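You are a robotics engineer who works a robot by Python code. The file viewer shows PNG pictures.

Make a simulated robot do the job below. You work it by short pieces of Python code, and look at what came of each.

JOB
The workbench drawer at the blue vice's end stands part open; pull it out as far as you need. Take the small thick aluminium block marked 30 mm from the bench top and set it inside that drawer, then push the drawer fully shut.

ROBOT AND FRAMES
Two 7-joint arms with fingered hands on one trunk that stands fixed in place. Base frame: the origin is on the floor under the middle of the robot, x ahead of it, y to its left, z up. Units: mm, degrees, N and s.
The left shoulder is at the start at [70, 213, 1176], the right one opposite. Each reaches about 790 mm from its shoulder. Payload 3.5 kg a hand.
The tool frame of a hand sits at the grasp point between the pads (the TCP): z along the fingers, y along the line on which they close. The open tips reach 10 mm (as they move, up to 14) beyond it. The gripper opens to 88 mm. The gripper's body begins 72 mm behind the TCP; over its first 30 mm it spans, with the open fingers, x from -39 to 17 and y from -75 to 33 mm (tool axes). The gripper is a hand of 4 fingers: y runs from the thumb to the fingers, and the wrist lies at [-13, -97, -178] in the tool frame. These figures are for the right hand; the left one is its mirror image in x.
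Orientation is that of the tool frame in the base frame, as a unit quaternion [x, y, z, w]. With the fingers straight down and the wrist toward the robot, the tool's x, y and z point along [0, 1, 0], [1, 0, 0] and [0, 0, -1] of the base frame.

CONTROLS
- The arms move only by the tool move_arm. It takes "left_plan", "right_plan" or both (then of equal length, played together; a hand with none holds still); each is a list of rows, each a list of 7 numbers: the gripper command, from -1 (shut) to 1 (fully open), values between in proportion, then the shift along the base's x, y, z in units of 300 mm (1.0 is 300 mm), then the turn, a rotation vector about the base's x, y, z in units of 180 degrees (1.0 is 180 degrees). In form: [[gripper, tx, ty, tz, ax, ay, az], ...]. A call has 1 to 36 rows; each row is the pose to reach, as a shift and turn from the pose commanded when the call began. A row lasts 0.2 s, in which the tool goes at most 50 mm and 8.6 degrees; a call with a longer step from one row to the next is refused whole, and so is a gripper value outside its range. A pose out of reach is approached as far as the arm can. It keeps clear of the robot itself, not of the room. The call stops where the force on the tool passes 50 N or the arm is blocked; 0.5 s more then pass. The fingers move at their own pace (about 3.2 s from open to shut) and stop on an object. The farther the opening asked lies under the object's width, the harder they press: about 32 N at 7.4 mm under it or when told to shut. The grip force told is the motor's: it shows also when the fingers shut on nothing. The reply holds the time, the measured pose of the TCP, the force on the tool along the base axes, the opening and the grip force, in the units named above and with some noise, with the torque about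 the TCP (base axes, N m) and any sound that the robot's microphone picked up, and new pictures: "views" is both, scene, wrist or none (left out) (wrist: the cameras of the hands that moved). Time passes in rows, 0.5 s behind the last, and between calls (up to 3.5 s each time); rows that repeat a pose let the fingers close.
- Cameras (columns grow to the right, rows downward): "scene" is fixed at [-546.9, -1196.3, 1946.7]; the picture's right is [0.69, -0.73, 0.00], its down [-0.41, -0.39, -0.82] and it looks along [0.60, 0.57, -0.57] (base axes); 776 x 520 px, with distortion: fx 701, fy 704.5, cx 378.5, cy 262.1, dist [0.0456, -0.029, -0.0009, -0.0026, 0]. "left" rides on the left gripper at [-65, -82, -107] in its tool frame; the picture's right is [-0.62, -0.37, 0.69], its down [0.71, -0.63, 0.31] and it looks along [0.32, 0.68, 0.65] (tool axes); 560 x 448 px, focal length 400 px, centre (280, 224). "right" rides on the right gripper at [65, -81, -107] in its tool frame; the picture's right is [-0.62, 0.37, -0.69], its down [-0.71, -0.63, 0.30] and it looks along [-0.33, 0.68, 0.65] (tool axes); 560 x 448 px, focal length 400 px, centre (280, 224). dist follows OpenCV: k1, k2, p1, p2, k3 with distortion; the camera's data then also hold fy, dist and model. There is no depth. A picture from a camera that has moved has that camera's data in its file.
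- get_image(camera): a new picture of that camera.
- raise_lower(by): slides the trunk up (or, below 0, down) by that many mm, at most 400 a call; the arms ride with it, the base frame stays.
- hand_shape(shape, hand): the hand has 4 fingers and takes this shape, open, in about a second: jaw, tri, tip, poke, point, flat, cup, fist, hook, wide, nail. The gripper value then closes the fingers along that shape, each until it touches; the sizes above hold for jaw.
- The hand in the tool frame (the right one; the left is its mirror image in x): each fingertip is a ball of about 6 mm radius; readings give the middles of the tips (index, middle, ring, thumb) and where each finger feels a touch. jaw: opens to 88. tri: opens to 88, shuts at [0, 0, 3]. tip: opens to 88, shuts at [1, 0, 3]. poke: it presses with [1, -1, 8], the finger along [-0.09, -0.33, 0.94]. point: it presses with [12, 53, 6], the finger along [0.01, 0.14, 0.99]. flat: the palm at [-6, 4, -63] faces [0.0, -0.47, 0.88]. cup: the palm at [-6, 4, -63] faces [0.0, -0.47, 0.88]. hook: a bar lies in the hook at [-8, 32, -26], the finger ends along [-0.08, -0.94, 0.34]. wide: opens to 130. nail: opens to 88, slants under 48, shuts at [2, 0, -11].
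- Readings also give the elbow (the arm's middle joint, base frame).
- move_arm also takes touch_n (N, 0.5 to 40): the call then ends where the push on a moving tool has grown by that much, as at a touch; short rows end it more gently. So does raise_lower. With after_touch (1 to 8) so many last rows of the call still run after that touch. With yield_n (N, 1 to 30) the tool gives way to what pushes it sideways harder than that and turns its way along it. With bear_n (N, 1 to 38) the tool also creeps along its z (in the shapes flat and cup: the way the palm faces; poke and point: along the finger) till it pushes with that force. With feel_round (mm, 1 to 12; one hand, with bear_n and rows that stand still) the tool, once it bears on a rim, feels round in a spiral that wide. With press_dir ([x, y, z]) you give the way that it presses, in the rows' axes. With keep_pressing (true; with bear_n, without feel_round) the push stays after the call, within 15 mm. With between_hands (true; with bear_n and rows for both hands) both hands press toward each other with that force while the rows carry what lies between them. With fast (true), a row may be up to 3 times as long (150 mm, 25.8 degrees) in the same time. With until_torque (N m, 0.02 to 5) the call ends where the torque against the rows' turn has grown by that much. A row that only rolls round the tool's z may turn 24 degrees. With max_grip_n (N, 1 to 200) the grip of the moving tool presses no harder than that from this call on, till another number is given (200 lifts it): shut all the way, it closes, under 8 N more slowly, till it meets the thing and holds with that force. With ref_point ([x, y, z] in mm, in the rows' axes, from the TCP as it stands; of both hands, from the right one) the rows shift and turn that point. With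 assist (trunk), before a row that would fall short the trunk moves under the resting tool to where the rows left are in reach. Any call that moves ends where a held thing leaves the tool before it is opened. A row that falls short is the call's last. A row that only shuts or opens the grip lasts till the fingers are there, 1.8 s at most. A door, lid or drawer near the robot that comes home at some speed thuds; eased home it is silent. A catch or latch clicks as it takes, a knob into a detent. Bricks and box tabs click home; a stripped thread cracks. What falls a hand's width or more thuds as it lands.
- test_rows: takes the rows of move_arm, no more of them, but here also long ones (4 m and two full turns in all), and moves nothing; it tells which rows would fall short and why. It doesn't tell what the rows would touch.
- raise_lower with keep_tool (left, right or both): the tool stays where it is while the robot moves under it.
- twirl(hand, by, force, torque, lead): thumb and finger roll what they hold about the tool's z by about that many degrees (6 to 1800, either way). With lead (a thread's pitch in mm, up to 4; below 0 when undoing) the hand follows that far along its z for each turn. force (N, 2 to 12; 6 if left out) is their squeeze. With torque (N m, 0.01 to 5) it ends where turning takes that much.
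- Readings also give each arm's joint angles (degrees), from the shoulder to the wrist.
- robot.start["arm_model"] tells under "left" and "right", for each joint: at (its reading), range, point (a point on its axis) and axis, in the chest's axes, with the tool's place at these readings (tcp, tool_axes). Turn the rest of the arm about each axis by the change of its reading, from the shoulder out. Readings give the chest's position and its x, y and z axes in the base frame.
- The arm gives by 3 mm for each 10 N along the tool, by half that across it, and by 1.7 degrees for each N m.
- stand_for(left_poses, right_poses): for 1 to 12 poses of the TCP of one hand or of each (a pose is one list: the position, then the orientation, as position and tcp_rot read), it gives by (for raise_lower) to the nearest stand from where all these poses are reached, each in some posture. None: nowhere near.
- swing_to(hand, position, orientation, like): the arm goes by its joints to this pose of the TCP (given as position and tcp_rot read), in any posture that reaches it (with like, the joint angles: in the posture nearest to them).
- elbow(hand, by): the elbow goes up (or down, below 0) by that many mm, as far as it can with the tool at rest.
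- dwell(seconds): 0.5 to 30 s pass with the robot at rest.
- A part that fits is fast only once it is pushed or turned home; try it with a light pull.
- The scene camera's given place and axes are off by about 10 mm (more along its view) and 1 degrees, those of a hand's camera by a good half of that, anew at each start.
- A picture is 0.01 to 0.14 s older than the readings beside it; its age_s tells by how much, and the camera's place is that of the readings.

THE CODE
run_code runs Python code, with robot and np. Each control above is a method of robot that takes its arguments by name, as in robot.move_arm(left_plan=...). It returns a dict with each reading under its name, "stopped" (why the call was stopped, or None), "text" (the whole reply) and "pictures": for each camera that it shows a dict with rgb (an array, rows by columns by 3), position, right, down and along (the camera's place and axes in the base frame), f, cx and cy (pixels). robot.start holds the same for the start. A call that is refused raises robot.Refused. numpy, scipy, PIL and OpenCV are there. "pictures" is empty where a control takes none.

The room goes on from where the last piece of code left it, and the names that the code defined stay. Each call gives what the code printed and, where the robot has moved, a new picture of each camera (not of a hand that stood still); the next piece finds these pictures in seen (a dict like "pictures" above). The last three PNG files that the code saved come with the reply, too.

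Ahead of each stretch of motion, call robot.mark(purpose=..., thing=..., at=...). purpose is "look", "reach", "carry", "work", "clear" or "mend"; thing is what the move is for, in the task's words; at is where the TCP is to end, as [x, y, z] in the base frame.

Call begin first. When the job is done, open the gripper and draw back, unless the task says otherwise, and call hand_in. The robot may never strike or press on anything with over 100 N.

Request:
begin()

```text
The code runs in /workdir/runs/start0.
clock: 0.0
left_position: [570.3, 36.7, 1108.9]
left_tcp_rot: [0.708, 0.707, 0.0, -0.001]
left_wrist_force: [0.0, 0.3, 0.1]
left_wrist_torque: [0.01, 0.0, -0.03]
left_grip_width: 87.5
left_finger_force: 0.0
left_shape: jaw
left_fingertips: [[-4.5, 49.6, 2.1], [9.6, 49.8, 3.4], [22.9, 49.7, 0.7], [-0.2, -50.3, 1.9]]
left_joint angles: [147.8, -2.9, 34.9, 91.3, 33.5, -19.5, 3.9]
left_elbow: [247.3, 178.3, 1413.9]
right_position: [478.0, -296.5, 1173.0]
right_tcp_rot: [0.707, 0.707, 0.0, 0.0]
right_wrist_force: [-0.3, -0.3, -0.1]
right_wrist_torque: [-0.01, 0.0, -0.01]
right_grip_width: 87.7
right_finger_force: 0.0
right_shape: jaw
right_fingertips: [[4.8, 49.1, 2.3], [-9.3, 49.4, 2.9], [-23.0, 49.9, -0.3], [0.0, -49.4, 0.8]]
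right_joint angles: [168.4, 47.0, 34.4, 111.2, 59.5, -17.1, -34.6]
right_elbow: [134.9, -419.0, 1378.4]
trunk travel left (down, up): [-739.0, 101.0]
chest position: [3.0, -1.2, 1175.4]
chest axes: [[1.0, -0.0004, -0.0028], [0.0004, 1.0, 0.0013], [0.0028, -0.0013, 1.0]]
at 0 s; pictures: scene, right, left
```

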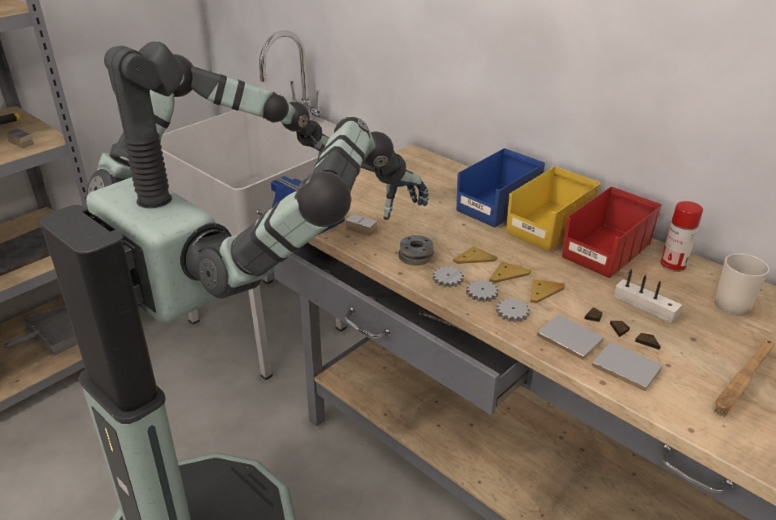

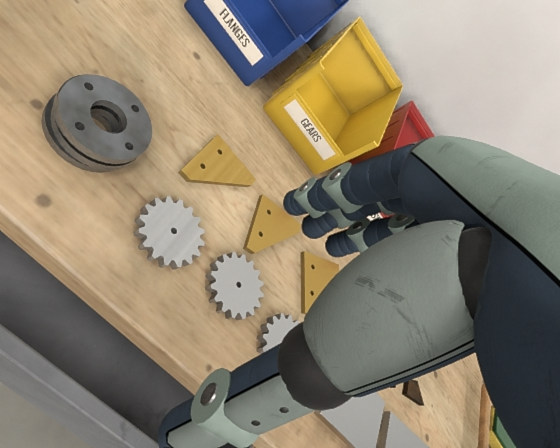

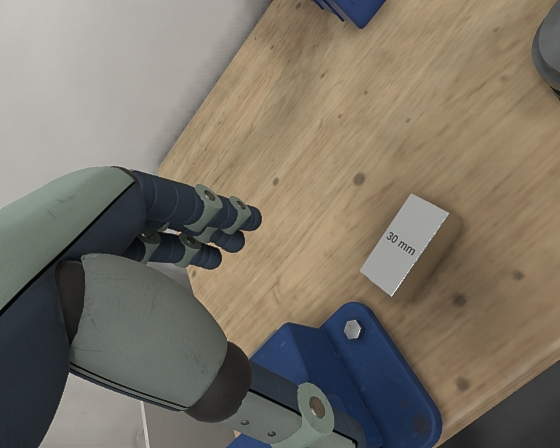

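```python
import numpy as np, cv2
from PIL import Image
S=robot.start
print(S.keys())
for k,p in S['pictures'].items():
    print(k,{a:(b if a!='rgb' else b.shape) for a,b in p.items()})
def save(p,name,box=None,s=3):
    im=Image.fromarray(np.asarray(p['rgb']).astype(np.uint8))
    if box: im=im.crop(box)
    im=im.resize((im.width*s,im.height*s),Image.BICUBIC); im.save(name)
save(S['pictures']['scene'],'a.png',(240,160,560,430),4)
save(S['pictures']['left'],'b.png',None,2)
save(S['pictures']['right'],'c.png',None,2)
print(S['arm_model'])
```

```text
dict_keys(['stopped', 'text', 'clock', 'left_position', 'left_tcp_rot', 'left_wrist_force', 'left_wrist_torque', 'left_grip_width', 'left_finger_force', 'left_shape', 'left_fingertips', 'left_joint angles', 'left_elbow', 'right_position', 'right_tcp_rot', 'right_wrist_force', 'right_wrist_torque', 'right_grip_width', 'right_finger_force', 'right_shape', 'right_fingertips', 'right_joint angles', 'right_elbow', 'trunk travel left (down, up)', 'chest position', 'chest axes', 'pictures', 'arm_model'])
scene {'position': array([ -546.9, -1196.3,  1946.7]), 'right': array([ 0.6879, -0.7258,  0.    ]), 'down': array([-0.413 , -0.3914, -0.8223]), 'along': array([ 0.5968,  0.5657, -0.569 ]), 'f': 701.0, 'cx': 378.5, 'cy': 262.1, 'fy': 704.5, 'dist': array([ 0.0456, -0.029 , -0.0009, -0.0026,  0.    ]), 'model': 'radial', 'age_s': 0.087, 'rgb': (520, 776, 3)}
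right {'position': array([ 396.8, -230. , 1279.5]), 'right': array([ 0.3681, -0.6205,  0.6925]), 'down': array([-0.6314, -0.7135, -0.3037]), 'along': array([ 0.6825, -0.3254, -0.6544]), 'f': 399.6, 'cx': 280.0, 'cy': 224.0, 'age_s': 0.028, 'rgb': (448, 560, 3)}
left {'position': array([ 489.8,  -28.7, 1216.4]), 'right': array([-0.3706, -0.6187, -0.6927]), 'down': array([-0.6302,  0.7153, -0.3018]), 'along': array([ 0.6823,  0.3248, -0.655 ]), 'f': 399.6, 'cx': 280.0, 'cy': 224.0, 'age_s': 0.037, 'rgb': (448, 560, 3)}
{'left': {'at': [147.77, -2.92, 34.94, 91.33, 33.53, -19.53, 3.92], 'range': [[-66.0, 170.0], [-23.0, 147.0], [-147.0, 147.0], [2.0, 144.0], [-84.0, 84.0], [-115.0, 115.0], [-172.0, 172.0]], 'point': [[66.7, 146.9, 0.2], [66.7, 214.4, 0.1], [113.7, 209.9, 75.0], [242.9, 183.1, 236.5], [406.4, 54.7, 154.6], [466.8, 52.9, 114.9], [500.1, 52.8, 71.2]], 'axis': [[0.0, -1.0, 0.0013], [-0.8474, 0.0007, 0.531], [-0.5303, 0.05, -0.8463], [0.5075, 0.8184, -0.2697], [0.5459, -0.0633, 0.8354], [-0.0547, -0.9977, -0.0398], [-0.6054, 0.0015, 0.7959]], 'slides': [False, False, False, False, False, False, False], 'tcp': [564.5, 40.0, -62.4], 'tool_axes': [[0.0004, 1.0, -0.0016], [1.0, -0.0004, 0.0045], [0.0045, -0.0016, -1.0]]}, 'right': {'at': [168.42, 47.04, 34.41, 111.23, 59.46, -17.08, -34.59], 'range': [[-66.0, 170.0], [-23.0, 147.0], [-147.0, 147.0], [2.0, 144.0], [-84.0, 84.0], [-115.0, 115.0], [-172.0, 172.0]], 'point': [[66.7, -143.9, 0.5], [66.7, -211.4, 0.6], [78.7, -276.1, 59.8], [132.3, -416.0, 205.0], [318.4, -293.4, 221.8], [374.2, -305.5, 177.3], [407.5, -305.6, 133.6]], 'axis': [[0.0, -1.0, 0.0013], [0.9802, -0.0003, -0.1981], [0.135, -0.7309, 0.6689], [-0.4344, 0.5631, 0.703], [-0.4483, 0.5418, -0.711], [-0.4521, -0.8236, -0.3425], [0.6055, -0.0014, -0.7959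]], 'slides': [False, False, False, False, False, False, False], 'tcp': [471.9, -293.2, -0.1], 'tool_axes': [[0.0004, 1.0, -0.0015], [1.0, -0.0004, 0.0046], [0.0046, -0.0015, -1.0]]}}
at 0 s; pictures: a.png, b.png, c.png
```

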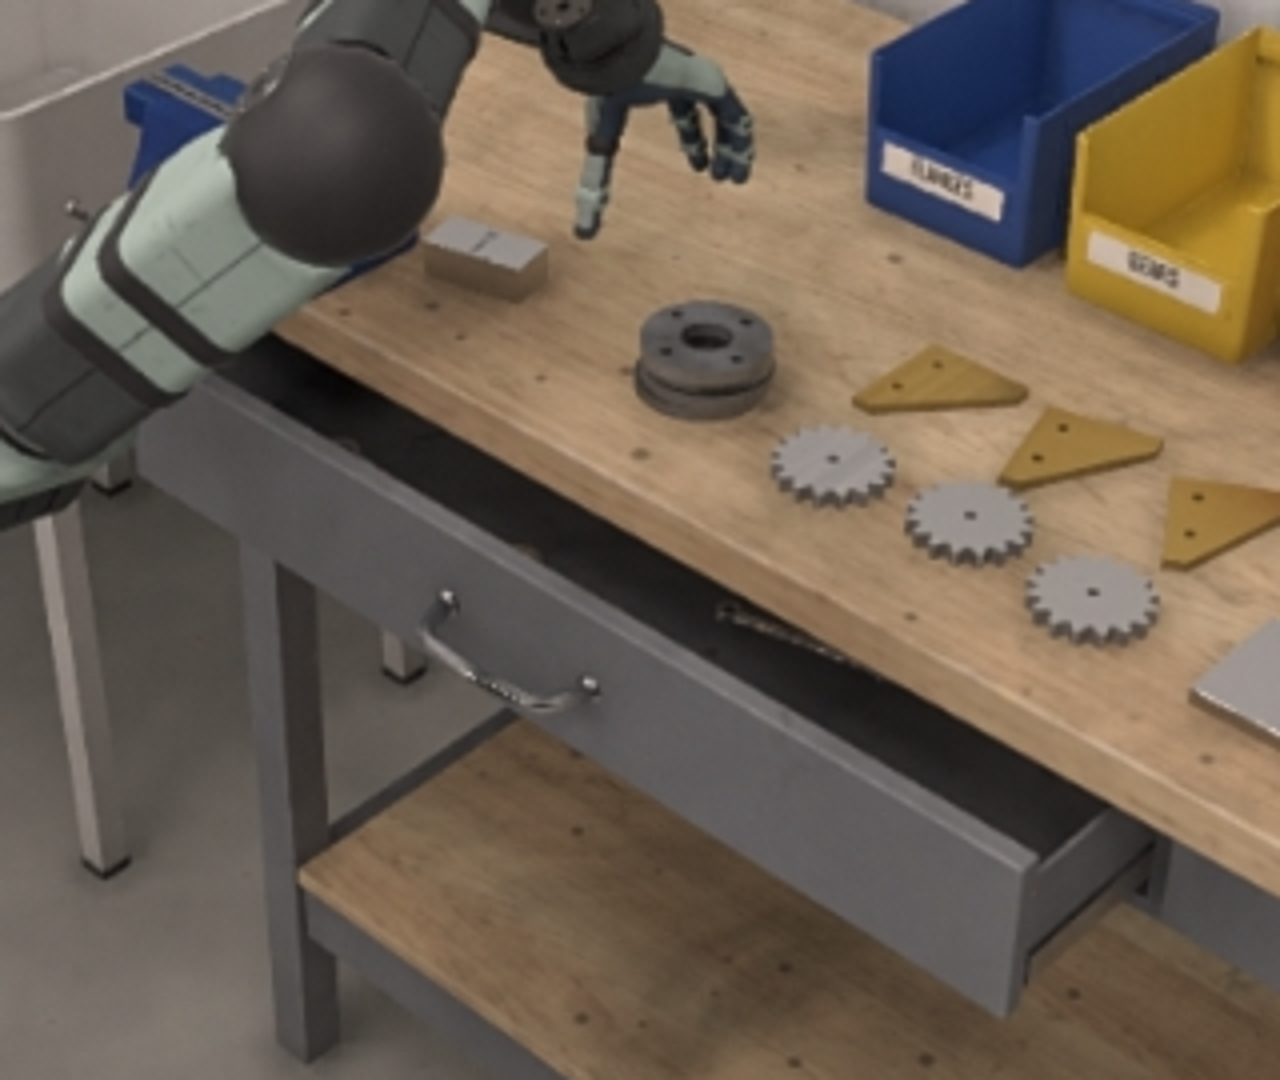

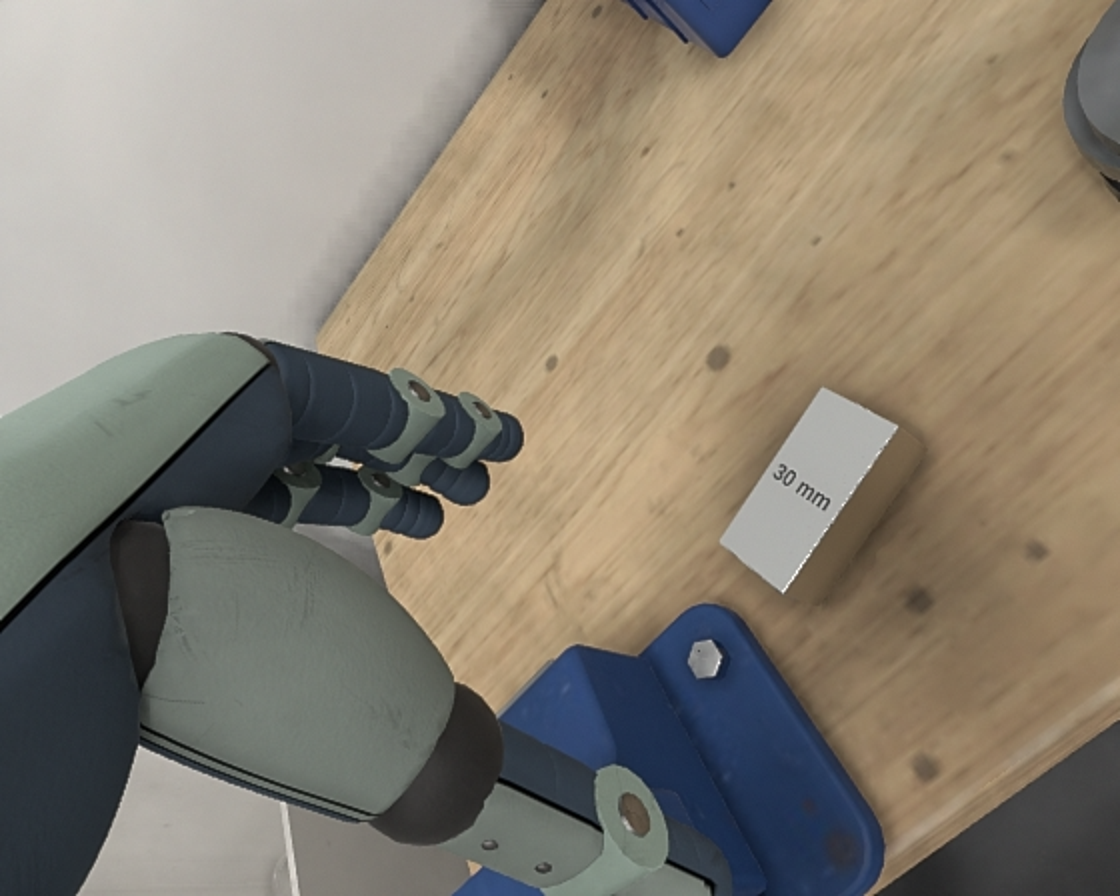

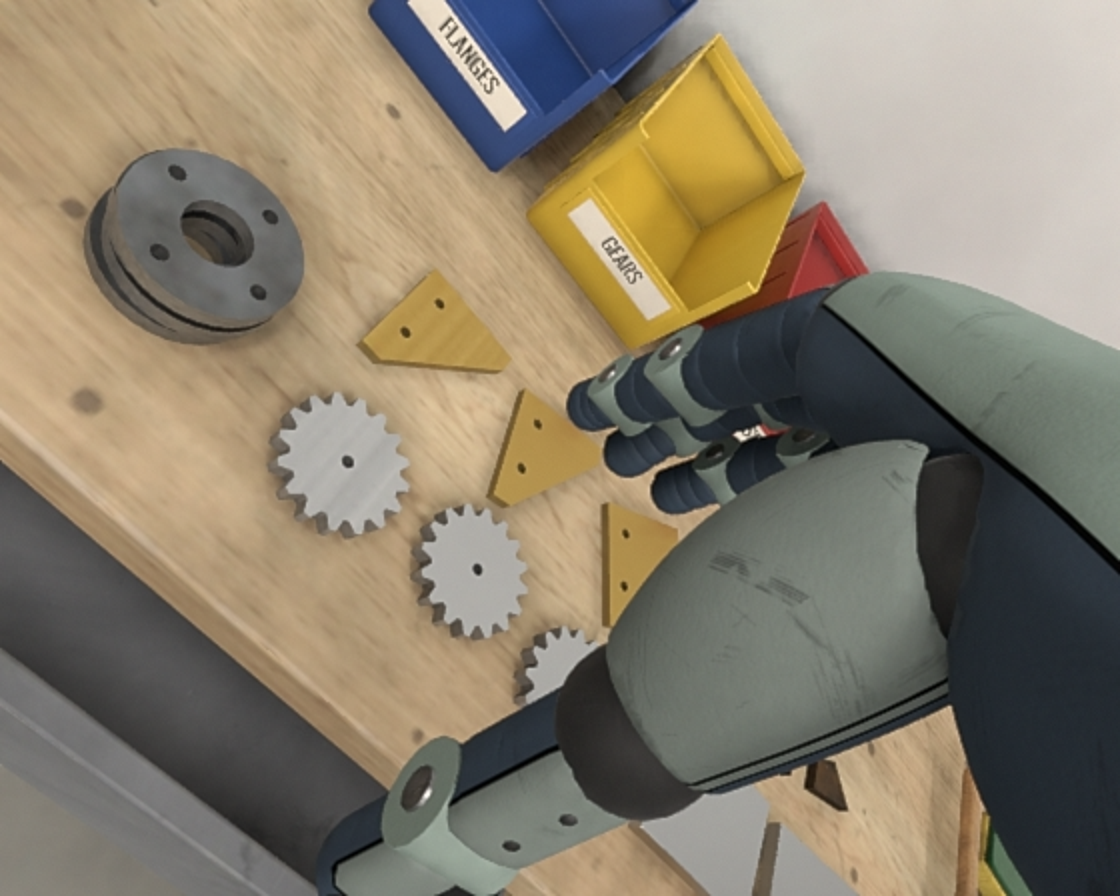

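```python
def grab(cam,n=6):
    ps=[robot.get_image(camera=cam) for _ in range(n)]
    ps=[p['pictures'][cam] if 'pictures' in p else p for p in ps]
    q=dict(ps[-1]); q['rgb']=np.mean([np.asarray(p['rgb'],float) for p in ps],0)
    for k in ('position','right','down','along'): q[k]=np.mean([p[k] for p in ps],0)
    return q
def ray(p,u,v):
    if 'dist' in p:
        K=np.array([[p['f'],0,p['cx']],[0,p['fy'],p['cy']],[0,0,1.]])
        x,y=cv2.undistortPoints(np.array([[[u,v]]],float),K,np.array(p['dist']))[0,0]
    else: x,y=(u-p['cx'])/p['f'],(v-p['cy'])/p['f']
    d=x*p['right']+y*p['down']+p['along']; return np.array(p['position'],float),d/np.linalg.norm(d)
def proj(p,X):
    d=np.array(X,float)-p['position']; c=np.array([d@p['right'],d@p['down'],d@p['along']])
    K=np.array([[p['f'],0,p['cx']],[0,p.get('fy',p['f']),p['cy']],[0,0,1.]])
    return cv2.projectPoints(c.reshape(1,3),np.zeros(3),np.zeros(3),K,np.array(p.get('dist',np.zeros(5)),float))[0][0,0]
def onp(p,u,v,val,ax=2):
    o,d=ray(p,u,v); return o+d*(val-o[ax])/d[ax]
def tri(*obs):
    A=np.zeros((3,3));b=np.zeros(3);R=[]
    for p,u,v in obs:
        o,d=ray(p,u,v);M=np.eye(3)-np.outer(d,d);A+=M;b+=M@o;R.append((M,o))
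    X=np.linalg.solve(A,b);return X.round(1),[round(float(np.linalg.norm(M@(X-o))),1) for M,o in R]
sc0=grab('scene',8);L0=grab('left',4);R0=grab('right',4)
def z(x,y,box=(240,160),s=4): return (box[0]+(x+.5)/s-.5,box[1]+(y+.5)/s-.5)
h=lambda x,y:((x+.5)/2-.5,(y+.5)/2-.5)
for n,a,b in [('g1',(833,459),(348,461)),('g2',(970,515),(477,569)),('knot',(641,454),(87,401)),('knot2',(894,259),(393,111)),('gus',(897,386),(405,332)),('gus',(1062,428),(538,424)),('gus',(1197,497),(626,534)),('knot3',(910,617),(418,736)),('bin',(1019,267),(495,171))]:
    print(n,tri((sc0,*z(*a)),(R0,*h(*b))))
for n,a,b in [('b1',(424,240),(784,592)),('b2',(516,268),(898,426)),('b3',(549,245),(823,388)),('b4',(457,215),(721,543)),('k',(431,305),(918,599)),('k',(461,337),(1036,550)),('k',(344,312),(925,767))]:
    print(n,tri((sc0,*z(*a)),(L0,*h(*b))))
save(sc0,'a.png',(330,195,410,255),12)
save(sc0,'b.png',(325,290,415,360),12)
q=dict(sc0);q['rgb']=255*(sc0['rgb']/255)**0.5
save(q,'c.png',(260,230,550,430),4)
```

```text
g1 (array([ 659.8, -307.9,  883.8]), [5.9, 5.9])
g2 (array([ 666.6, -412.4,  889.3]), [6.2, 6.2])
knot (array([ 594.8, -195.2,  862.3]), [2.2, 2.2])
knot2 (array([ 908.6, -166.7,  871.8]), [10.9, 10.9])
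gus (array([ 762.6, -281.7,  880.7]), [7.8, 7.8])
gus (array([ 792.7, -395.1,  886.9]), [8.8, 8.8])
gus (array([ 783.6, -504.3,  890.3]), [8.2, 8.2])
knot3 (array([ 568.6, -440.4,  877.9]), [4.6, 4.6])
bin (array([ 949.5, -247.6,  881.7]), [11.3, 11.3])
b1 (array([657.6,  74.5, 887.1]), [2.1, 2.1])
b2 (array([668.6, -11.8, 897.8]), [5.4, 5.4])
b3 (array([712.3,  -1.8, 893.6]), [5.1, 5.1])
b4 (array([701.8,  85.9, 884.4]), [1.4, 1.4])
k (array([625.6,  35.5, 863.2]), [2.0, 2.0])
k (array([608.8, -12.3, 865.8]), [2.4, 2.4])
k (array([575.7,  77.4, 861.4]), [0.8, 0.8])
at 0 s; pictures: a.png, b.png, c.png
```

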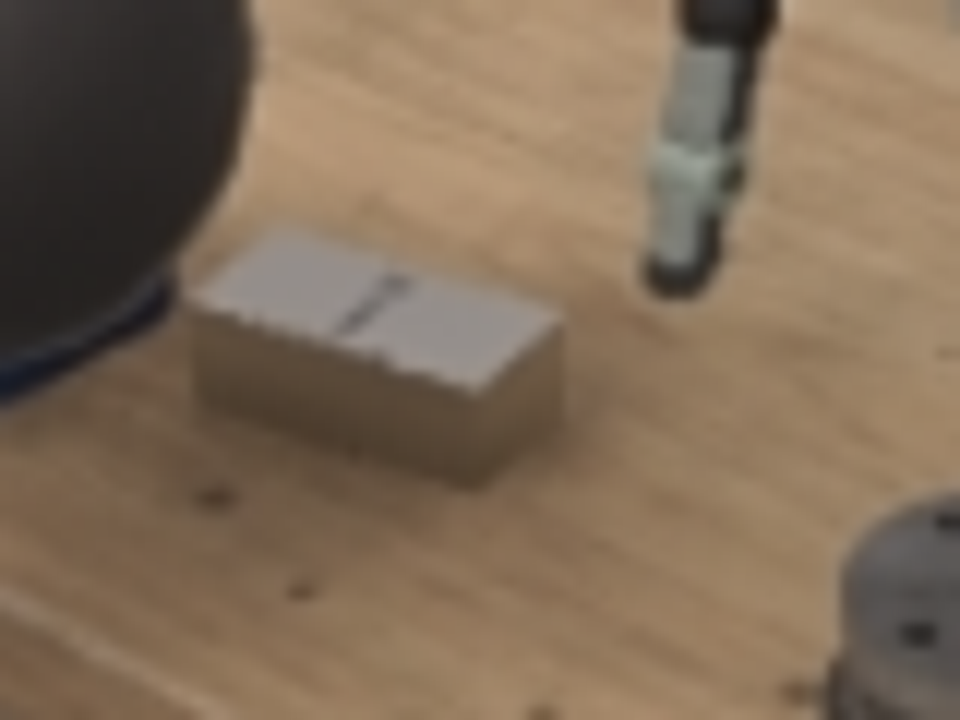

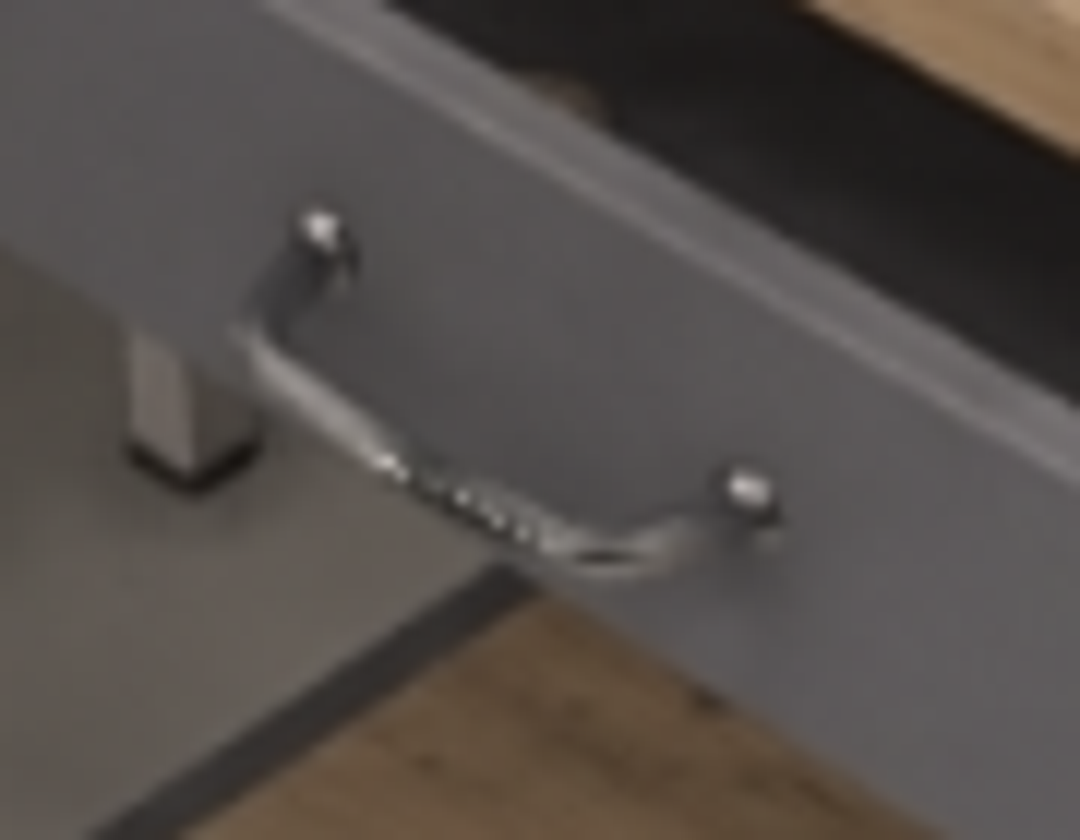

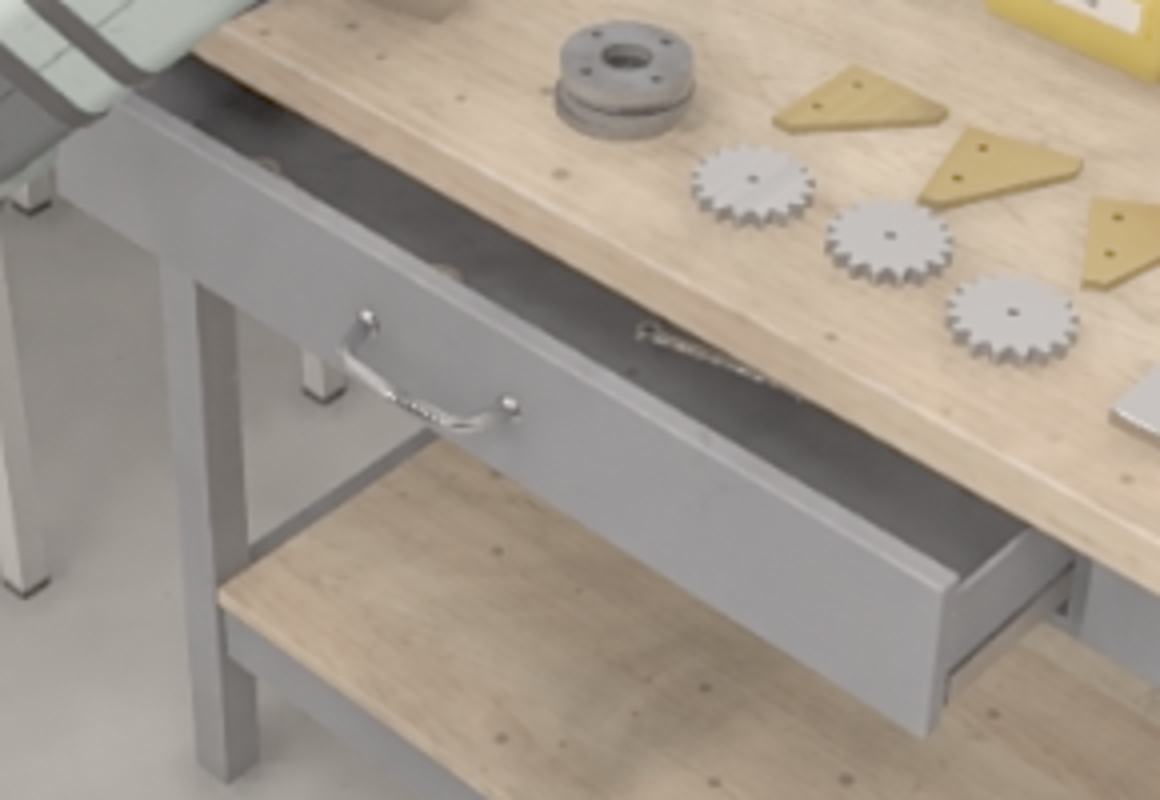

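```python
from scipy.spatial.transform import Rotation as Rot
from scipy.optimize import least_squares
from PIL import ImageDraw
def tips(S,hand):
    R=Rot.from_quat(S[hand+'_tcp_rot']); return R.apply(np.array(S[hand+'_fingertips']))+np.array(S[hand+'_position'])
def over(p,name,pts,box=None,s=3,r=None,gam=1):
    im=Image.fromarray((255*(np.asarray(p['rgb'])/255)**gam).astype(np.uint8))
    box=box or (0,0,im.width,im.height); im=im.crop(box); im=im.resize((im.width*s,im.height*s),Image.BICUBIC)
    d=ImageDraw.Draw(im)
    for X in pts:
        u,v=proj(p,X); x=(u+.5-box[0])*s; y=(v+.5-box[1])*s
        rr=2 if r is None else r*p['f']/((np.array(X)-p['position'])@p['along'])*s
        d.ellipse((x-rr,y-rr,x+rr,y+rr),outline=(255,0,0))
    im.save(name)
over(sc0,'a.png',tips(S,'right'),(370,160,440,230),12,6)
over(R0,'b.png',tips(S,'right'),(150,150,450,448),3,6)
over(L0,'c.png',tips(S,'left'),(130,150,430,448),3,6)
```

```text
at 0 s; pictures: a.png, b.png, c.png
```

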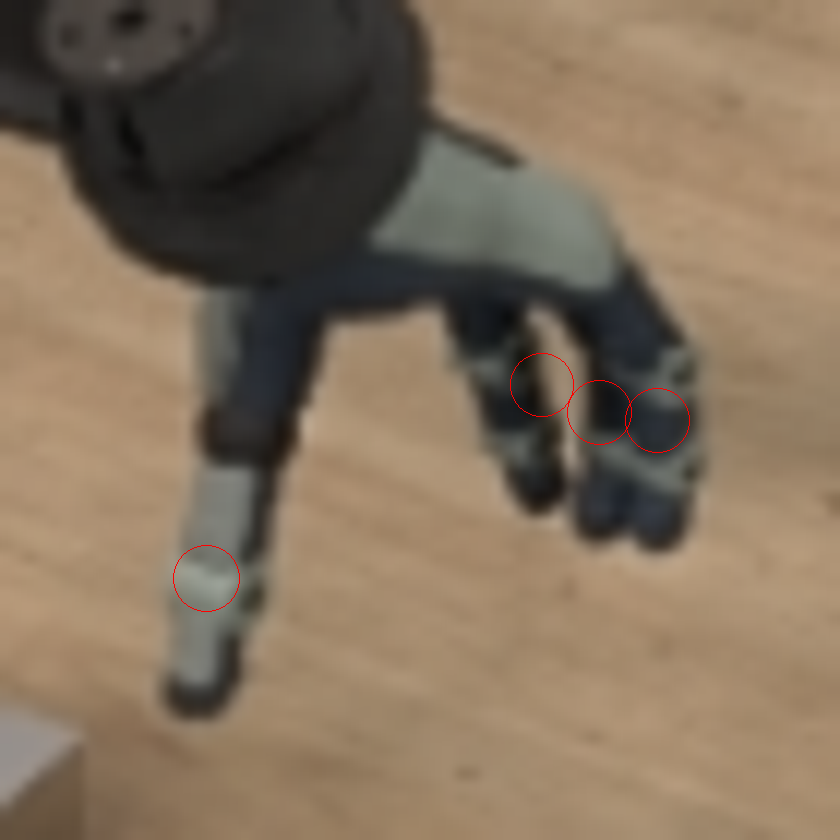

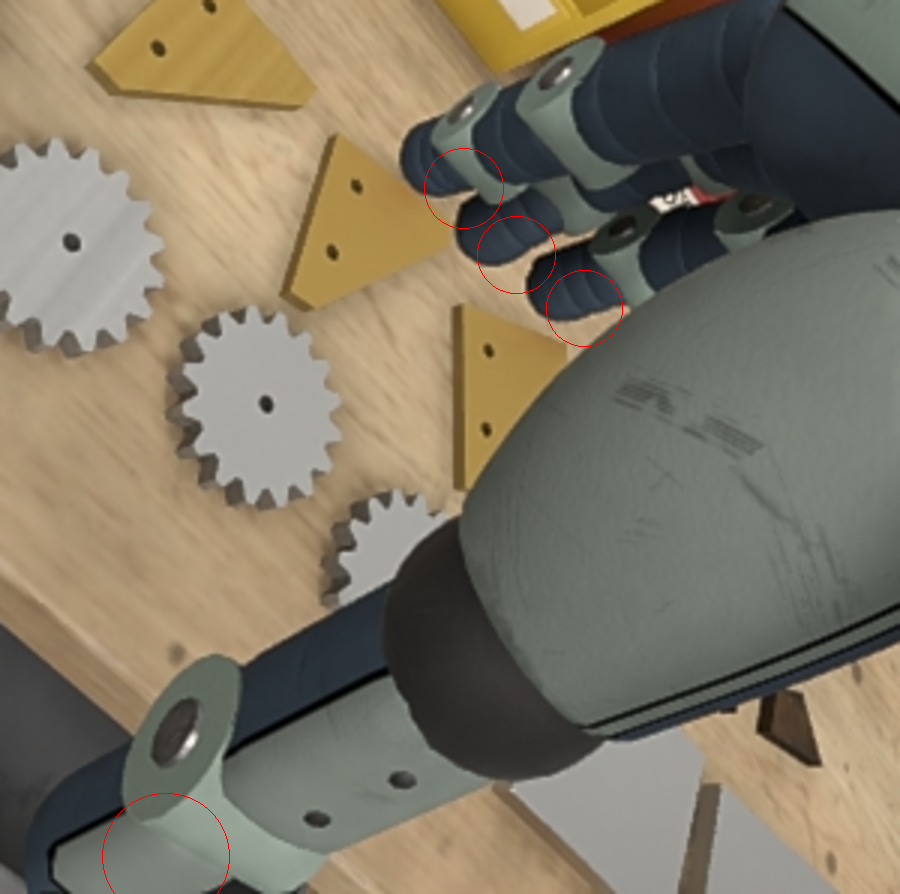

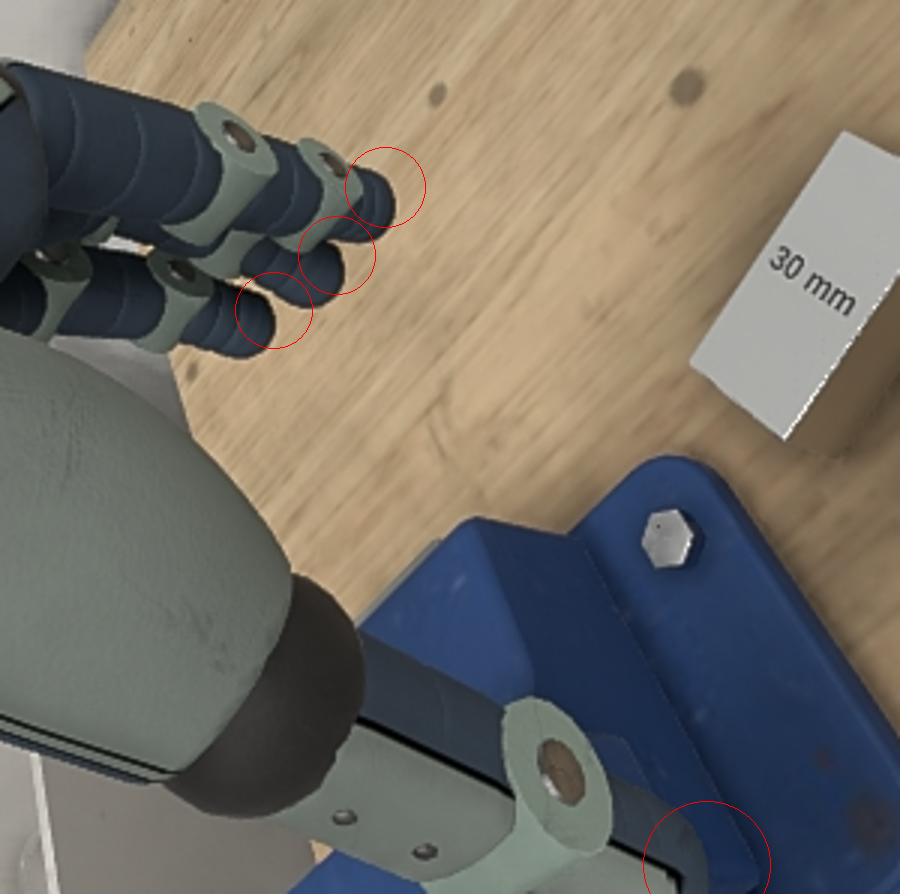

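```python
def zz(x,y,b,s): return (b[0]+(x+.5)/s-.5,b[1]+(y+.5)/s-.5)
def corr(p,e):
    # e: shift (cam axes) and rotvec (cam axes, deg)
    q=dict(p);A=np.array([p['right'],p['down'],p['along']]).T
    U,_,Vt=np.linalg.svd(A);A=U@Vt
    q['position']=p['position']+A@e[:3];B=A@Rot.from_rotvec(np.radians(e[3:])).as_matrix()
    q['right'],q['down'],q['along']=B.T;return q
sc0['cam']='scene';L0['cam']='left';R0['cam']='right'
known=[]
for X,uv,w in zip(tips(S,'right'),[(540,482),(603,511),(656,518),(197,685)],[.5]*4): known.append((sc0,X,zz(*uv,(370,160),12),w))
for X,uv,w in zip(tips(S,'right'),[(438,160),(493,229),(562,286),(89,835)],[1.5,1.5,1.5,6]): known.append((R0,X,zz(*uv,(150,150),3),w))
for X,uv,w in zip(tips(S,'left'),[(357,205),(307,272),(238,323),(644,868)],[1.5,1.5,1.5,6]): known.append((L0,X,zz(*uv,(130,150),3),w))
# shared points: (level key, obs)
shared=[]
for n,a,b in [('gear',(833,459),(348,461)),('gear',(970,515),(477,569)),('top',(641,454),(87,401)),('top',(894,259),(393,111)),('gus',(897,386),(405,332)),('gus',(938,365),(440,303)),('gus',(1062,428),(538,424)),('gus',(1037,458),(521,468)),('gus',(1197,497),(626,534)),('gus',(1189,534),(624,586)),('top',(910,617),(418,736)),('top',(1019,267),(495,171)),('top',(627,371),(72,208))]:
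    shared.append((n,[(sc0,z(*a),.5),(R0,h(*b),1)]))
for n,a,b in [('blk',(186,298),(784,592)),('blk',(477,390),(898,426)),('blk',(567,320),(823,388)),('blk',(283,229),(721,543)),('top',(214,497),(918,599)),('top',(301,591),(1036,550))]:
    shared.append((n,[(sc0,zz(*a,(330,195),12),.5),(L0,h(*b),1)]))
shared.append(('top',[(sc0,z(344,312),.5),(L0,h(925,767),1)]))
shared.append(('top',[(sc0,z(868,203),1),(L0,h(724,57),2)]))
def BA(verbose=True):
    cams=['scene','left','right'];lv=['top','gear','gus']
    X0=[tri(*[(p,*uv) for p,uv,w in o])[0] for n,o in shared]
    x0=np.r_[np.zeros(18),860,870,866,np.ravel(X0)]
    def res(x):
        E={c:x[6*i:6*i+6] for i,c in enumerate(cams)};Z=dict(zip(lv,x[18:21]));Z['blk']=Z['top']+30
        r=list(E['scene']/[8,8,14,.7,.7,.7])+list(E['left']/[4,4,6,.4,.4,.4])+list(E['right']/[4,4,6,.4,.4,.4])
        cache={}
        def C(p):
            if id(p) not in cache: cache[id(p)]=corr(p,E[p['cam']])
            return cache[id(p)]
        for p,X,uv,w in known: r+=list((proj(C(p),X)-uv)/w)
        for (n,o),X in zip(shared,x[21:].reshape(-1,3)):
            for p,uv,w in o: r+=list((proj(C(p),X)-uv)/w)
            if n in Z: r.append((X[2]-Z[n])/.5)
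        return np.array(r)
    s=least_squares(res,x0,loss='soft_l1',f_scale=2)
    cov=np.linalg.inv(s.jac.T@s.jac)
    if verbose:
        print(s.x[:18].reshape(3,6).round(2),s.x[18:21].round(1),np.sqrt(np.diag(cov))[18:21].round(1),'rms',np.sqrt(np.mean(s.fun**2)).round(2),'max',np.abs(s.fun).max().round(1))
        for (n,o),X in zip(shared,s.x[21:].reshape(-1,3)): print(n,X.round(1))
    return {c:s.x[6*i:6*i+6] for i,c in enumerate(cams)},s.x[18]
E,ZT=BA()
sc=corr(sc0,E['scene']);Lc=corr(L0,E['left']);Rc=corr(R0,E['right'])
print('bench edge')
for uv in [(225,32),(640,270),(1155,548)]: print(onp(sc,*zz(*uv,(260,230),4),ZT).round())
for uv in [(0,418),(380,762)]: print(onp(Rc,*h(*uv),ZT).round())
print(onp(Lc,*h(1120,690),ZT).round())
print('leg foot',onp(sc,*zz(229,783,(260,230),4),0).round(),onp(sc,*zz(259,764,(260,230),4),0).round(),onp(sc,*zz(198,764,(260,230),4),0).round())
```

```text
[[ 2.92 -8.49  1.93  0.37 -0.09 -0.01]
 [ 4.62 -1.42 -3.82  0.37  0.15 -0.02]
 [ 5.1   4.19  5.03  0.08 -0.34 -0.35]] [900.1 911.7 907.5] [2.4 2.4 2.4] rms 0.42 max 1.6
gear [ 647.  -310.4  911.7]
gear [ 658.4 -410.3  911.7]
top [ 578.3 -206.1  900.1]
top [ 885.1 -175.4  900. ]
gus [ 746.3 -285.3  907.5]
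gus [ 786.7 -288.9  907.5]
gus [ 782.  -393.8  907.6]
gus [ 743.  -401.3  907.5]
gus [ 777.  -500.   907.6]
gus [ 741.  -517.4  907.5]
top [ 564.5 -437.1  900.1]
top [ 936.7 -249.6  900.2]
top [ 644.3 -133.6  900. ]
blk [634.7  53.3 930.1]
blk [652.9 -22.8 930. ]
blk [690.2 -14.1 929.9]
blk [671.8  62.  930. ]
top [610.4  20.9 900.1]
top [596.3 -22.  900.1]
top [563.3  59.4 900.1]
top [ 934.7 -112.1  900.1]
bench edge
[544.  80. 900.]
[ 536. -311.  900.]
[ 540. -678.  900.]
[ 547. -191.  900.]
[ 542. -426.  900.]
[547.  -8. 900.]
leg foot [607. 211.   0.] [642. 208.   0.] [603. 249.   0.]
at 0 s; pictures: none, as the robot has not moved
```

```python
over(Rc,'a.png',[],(0,300,200,448),6,gam=.8)
over(sc,'b.png',[],(470,345,560,425),12,gam=.6)
over(sc,'c.png',[],(620,400,776,520),7,gam=.6)
```

```text
at 0 s; pictures: a.png, b.png, c.png
```

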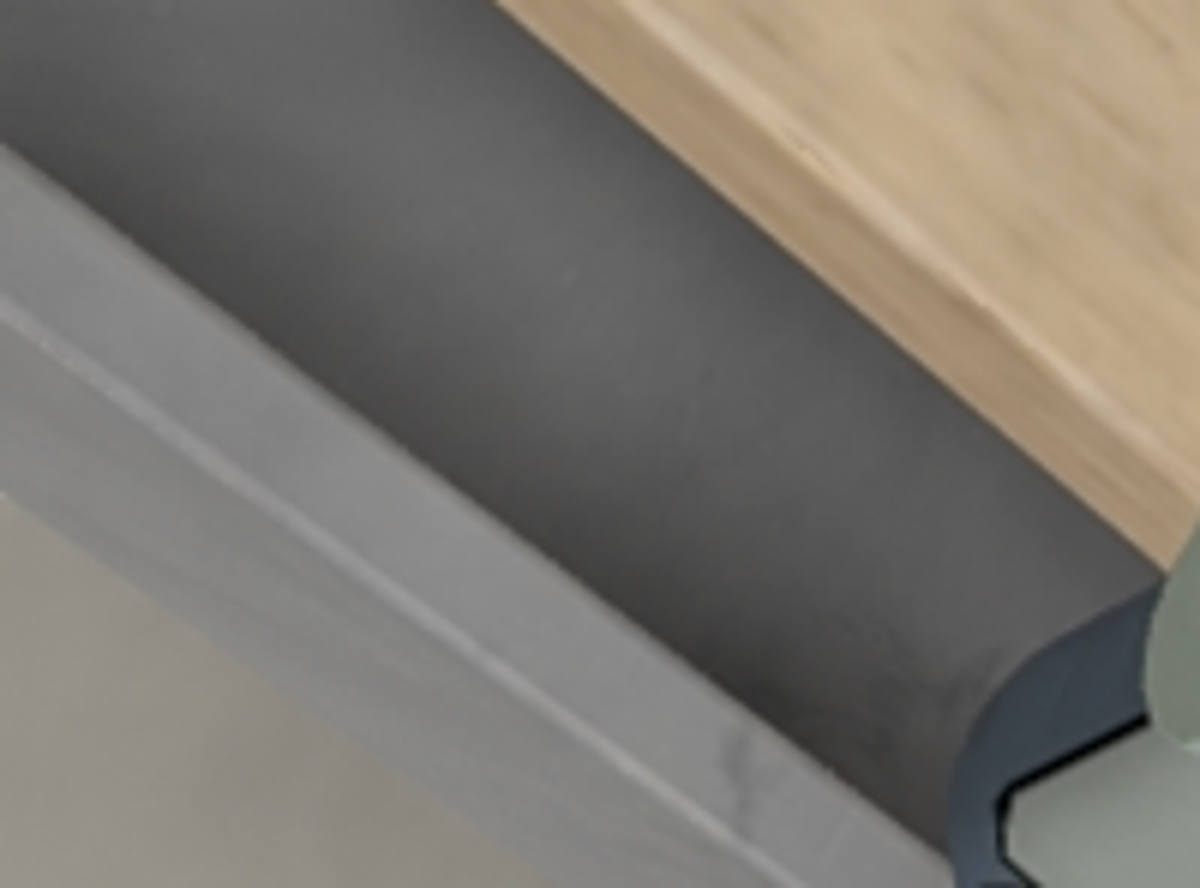

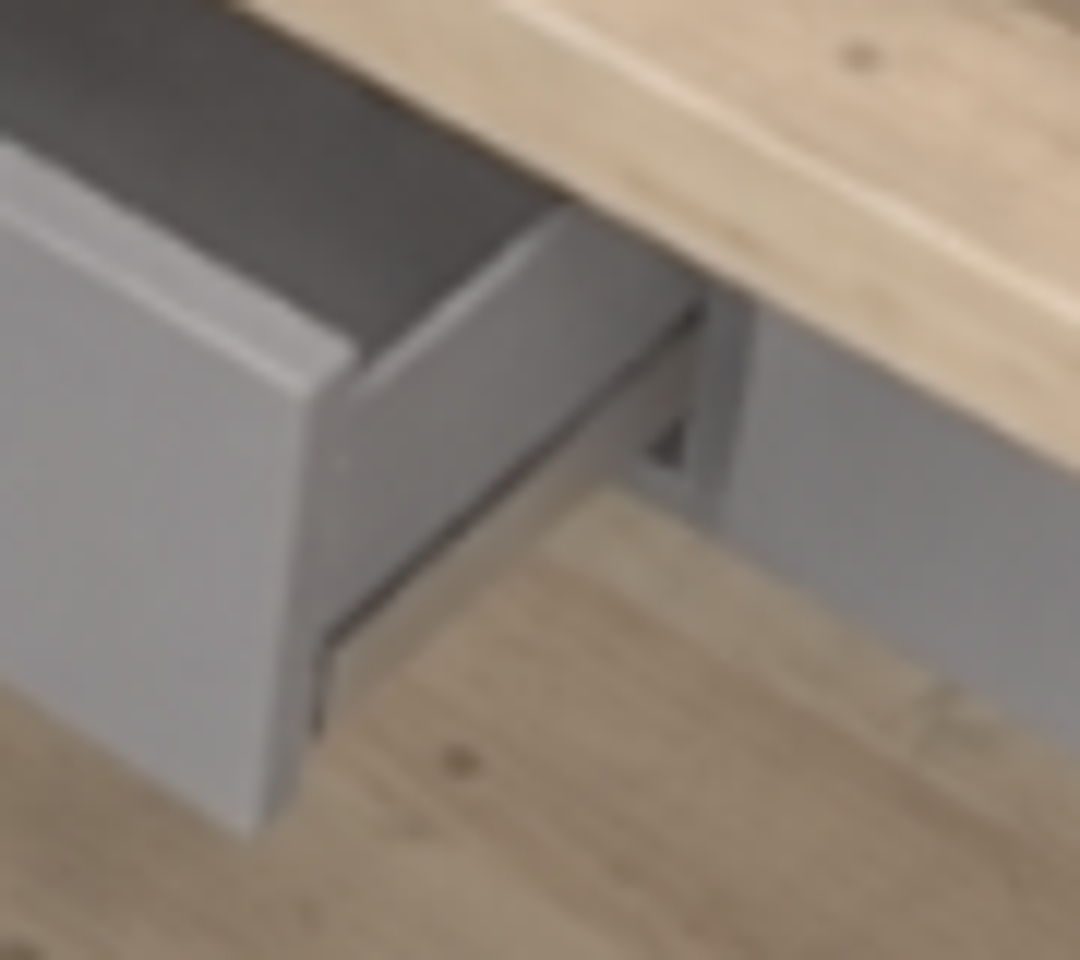

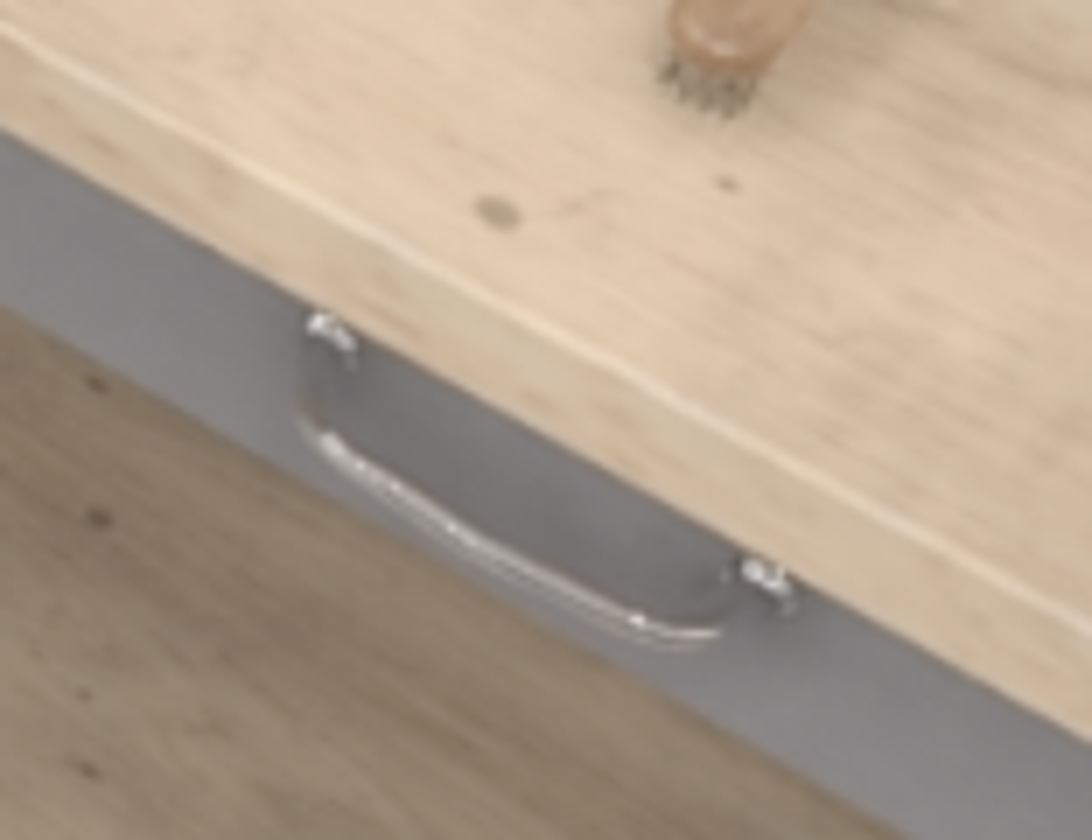

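```python
def plane(p,a,b):
    o,d1=ray(p,*a);_,d2=ray(p,*b);n=np.cross(d1,d2);return o,n/np.linalg.norm(n)
def hit(p,uv,pl):
    o,d=ray(p,*uv);return (o+d*((pl[0]-o)@pl[1])/(d@pl[1])).round(1)
r6=lambda x,y:zz(x,y,(0,300),6); s12=lambda x,y:zz(x,y,(470,345),12); hh=lambda x,y:zz(x,y,(325,290),12); s4=lambda x,y:zz(x,y,(260,230),4); s7=lambda x,y:zz(x,y,(620,400),7)
pl=plane(Rc,r6(0,305),r6(780,878))
print('outer top',hit(sc,s12(300,392),pl),hit(sc,s12(0,212),pl),hit(sc,hh(275,0),pl),hit(sc,hh(1080,485),pl),hit(sc,s4(125,110),pl))
pl=plane(Rc,r6(0,143),r6(945,860))
print('inner top',hit(sc,s12(358,350),pl),hit(sc,s12(0,133),pl),hit(sc,hh(385,0),pl))
pl=plane(Rc,r6(0,493),r6(540,880))
print('bottom',hit(sc,s12(250,842),pl),hit(sc,s12(0,680),pl),hit(sc,hh(0,243),pl),hit(sc,s4(58,192),pl))
pl=plane(Rc,r6(635,0),r6(1190,485))
print('bench top edge',hit(sc,s12(515,0),pl),hit(sc,s12(1080,320),pl),hit(sc,s7(1092,630),pl),hit(sc,s4(225,32),pl))
pl=plane(Rc,r6(495,0),r6(1165,572))
print('bench low edge',hit(sc,s12(235,0),pl),hit(sc,s12(1080,478),pl),hit(sc,s7(1092,745),pl),hit(sc,s4(195,52),pl))
```

```text
outer top [ 473.5 -587.7  855.4] [ 473.6 -517.6  856. ] [ 474.2 -116.3  857.4] [ 474.2 -349.7  854.7] [475.5 112.  853. ]
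inner top [ 489.6 -589.3  856. ] [ 489.3 -505.4  858.3] [ 489.7 -134.8  858.5]
bottom [ 468.8 -591.8  743.7] [ 469.3 -530.9  744.2] [474.6 -20.1 738.2] [476.5 201.8 737.9]
bench top edge [ 546.4 -579.8  900.5] [ 547.  -702.2  897.6] [  543.5 -1145.5   901.8] [552.6  90.  891.7]
bench low edge [ 545.8 -519.2  864.5] [ 544.9 -708.9  864.6] [  541.9 -1156.4   867.3] [549.2 120.4 863.1]
at 0 s; pictures: none, as the robot has not moved
```

```python
XF=473.5
a=onp(sc,*hh(325,245),XF,0);b=onp(sc,*hh(750,505),XF,0);print(a,b)
zh=(a[2]+b[2])/2
for uv in [(255,330),(290,385),(385,462),(470,505),(540,540),(610,557),(670,540)]: print(onp(sc,*hh(*uv),zh).round())
print('other drawer bottom', [onp(sc,*uv,742).round() for uv in (s12(725,535),s12(1080,765),s7(0,303),s7(880,835))])
for xo in (588,):
  a=onp(sc,*s7(335,345),xo,0);b=onp(sc,*s7(770,590),xo,0);print(a,b)
  for uv in [(305,410),(330,450),(450,535),(540,585),(640,632),(700,640)]: print(onp(sc,*s7(*uv),(a[2]+b[2])/2).round())
print('side top',[onp(sc,*s12(*uv),-580,1).round() for uv in [(365,385),(565,210),(320,740),(605,485)]])
print('things', [onp(sc,*s4(*uv),765).round() for uv in [(265,165),(445,272),(648,333),(790,388)]])
```

```text
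[ 473.5        -130.68177239  797.99947915] [ 473.5        -259.28553177  797.74510096]
[ 442. -141.  798.]
[ 434. -160.  798.]
[ 430. -193.  798.]
[ 432. -216.  798.]
[ 434. -235.  798.]
[ 441. -249.  798.]
[ 453. -255.  798.]
other drawer bottom [array([ 604., -611.,  742.]), array([ 598., -696.,  742.]), array([ 600., -847.,  742.]), array([  594., -1119.,   742.])]
[ 588.         -946.03444645  811.65445042] [  588.         -1072.03937545   812.04270316]
[ 559. -950.  812.]
[ 550. -962.  812.]
[  545. -1000.   812.]
[  545. -1025.   812.]
[  549. -1052.   812.]
[  558. -1065.   812.]
side top [array([ 510., -580.,  827.]), array([ 577., -580.,  828.]), array([ 510., -580.,  732.]), array([ 610., -580.,  731.])]
things [array([580.,  87., 765.]), array([ 578., -100.,  765.]), array([ 624., -247.,  765.]), array([ 645., -354.,  765.])]
at 0 s; pictures: none, as the robot has not moved
```

```python
from scipy.spatial.transform import Slerp
from scipy.interpolate import PchipInterpolator
RD=Rot.from_matrix(np.array([[0,1,0],[1,0,0],[0,0,-1.]]).T)
def ori(tilt=0,yaw=0): return Rot.from_euler('z',yaw,degrees=True)*Rot.from_euler('y',-tilt,degrees=True)*RD
st=S
def pose(hand): return np.array(st[hand+'_position'],float),Rot.from_quat(st[hand+'_tcp_rot'])
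def gw(w): return float(np.clip(w/44-1,-1,1))
def rows(hand,wps,g0,step=35,ang=6.5,start=None,ease=True,n=None):
    # wps: (pos, Rot, grip); a smooth path through them
    p0,R0_=start or pose(hand)
    K=np.array([np.r_[g0,0,0,0,0,0,0]]+[np.r_[g,np.array(p)-p0,np.degrees((R*R0_.inv()).as_rotvec())] for p,R,g in wps])
    d=np.diff(K,axis=0);t=np.r_[0,np.cumsum(np.maximum(np.maximum(np.linalg.norm(d[:,1:4],axis=1)/step,np.linalg.norm(d[:,4:],axis=1)/ang),1e-3))]
    f=PchipInterpolator(t,K);n=n or max(1,int(np.ceil(t[-1]*(1.2 if ease else 1))))
    u=np.arange(1,n+1)/n
    if ease: u=.5*u+.5*(3*u**2-2*u**3)
    V=f(u*t[-1]);V[:,0]=np.clip(V[:,0],-1,1);V[:,1:4]/=300;V[:,4:]/=180
    return V.tolist()
def show(r,hands=('left','right')):
    global st; st=r
    print('t',r['clock'],'stopped',r['stopped'])
    for hd in hands:
        print(hd,{k[len(hd)+1:]:v for k,v in r.items() if k.startswith(hd+'_')})
    print({k:v for k,v in r.items() if not k.startswith(('left_','right_')) and k not in('pictures','text','chest axes','clock','stopped')}); print(r['text'].splitlines()[-1])
for tilt,yaw in [(70,0),(75,0),(60,0)]:
    R=ori(tilt,yaw);zv=R.apply([0,0,1]);G=np.array([431,-190,798])+4*zv
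    pl=rows('right',[(G-70*zv,R,.3)],1,n=18)
    p0=pose('right')[0]
    for X in [G-35*zv,G]+[G+[dx,0,0] for dx in (-40,-80,-120,-160,-180,-120,-60,0,50,100,135)]:
        pl.append([.3,*((X-p0)/300),*pl[17][4:]])
    t=robot.test_rows(right_plan=pl);print(tilt,t['text'])
```

```text
70 right hand would fall short: row 6, 7, 8, 9, 10, 11, 12, 13, 14, 15, 16, 17, 18, 19, 20, 21, 22, 23, 24, 25, 26, 27, 28, 29 (row 6: joint 4 at its end (1 is at the shoulder); short by 6.0 mm and 1.0 degrees; another posture of the arm reaches the last pose; with assist the robot looks for a place from which the rows are in reach)
right fingertips at the last pose, as now bent (base frame): [[588.0, -183.0, 842.0], [589.0, -197.0, 843.0], [586.0, -211.0, 844.0], [553.0, -188.0, 749.0]]
75 right hand would fall short: row 6, 7, 8, 9, 10, 11, 12, 13, 14, 15, 16, 17, 18, 19, 20, 21, 22, 23, 24, 25, 26, 27, 28, 29 (row 6: joint 4 at its end (1 is at the shoulder); short by 11.0 mm and 2.0 degrees; another posture of the arm reaches the last pose; with assist the robot looks for a place from which the rows are in reach)
right fingertips at the last pose, as now bent (base frame): [[584.0, -183.0, 844.0], [585.0, -197.0, 845.0], [582.0, -211.0, 845.0], [557.0, -188.0, 749.0]]
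60 right hand would fall short: row 7, 8, 9, 10, 11, 12, 13, 14, 15, 16, 17, 18, 19, 20, 21, 22, 23, 24, 25, 26, 27, 28 (row 7: joint 4 at its end (1 is at the shoulder); short by 21.0 mm and 3.0 degrees; another posture of the arm reaches the last pose; with assist the robot looks for a place from which the rows are in reach)
right fingertips at the last pose, as now bent (base frame): [[595.0, -183.0, 838.0], [596.0, -197.0, 838.0], [594.0, -211.0, 839.0], [544.0, -188.0, 752.0]]
at 0 s; pictures: scene
```

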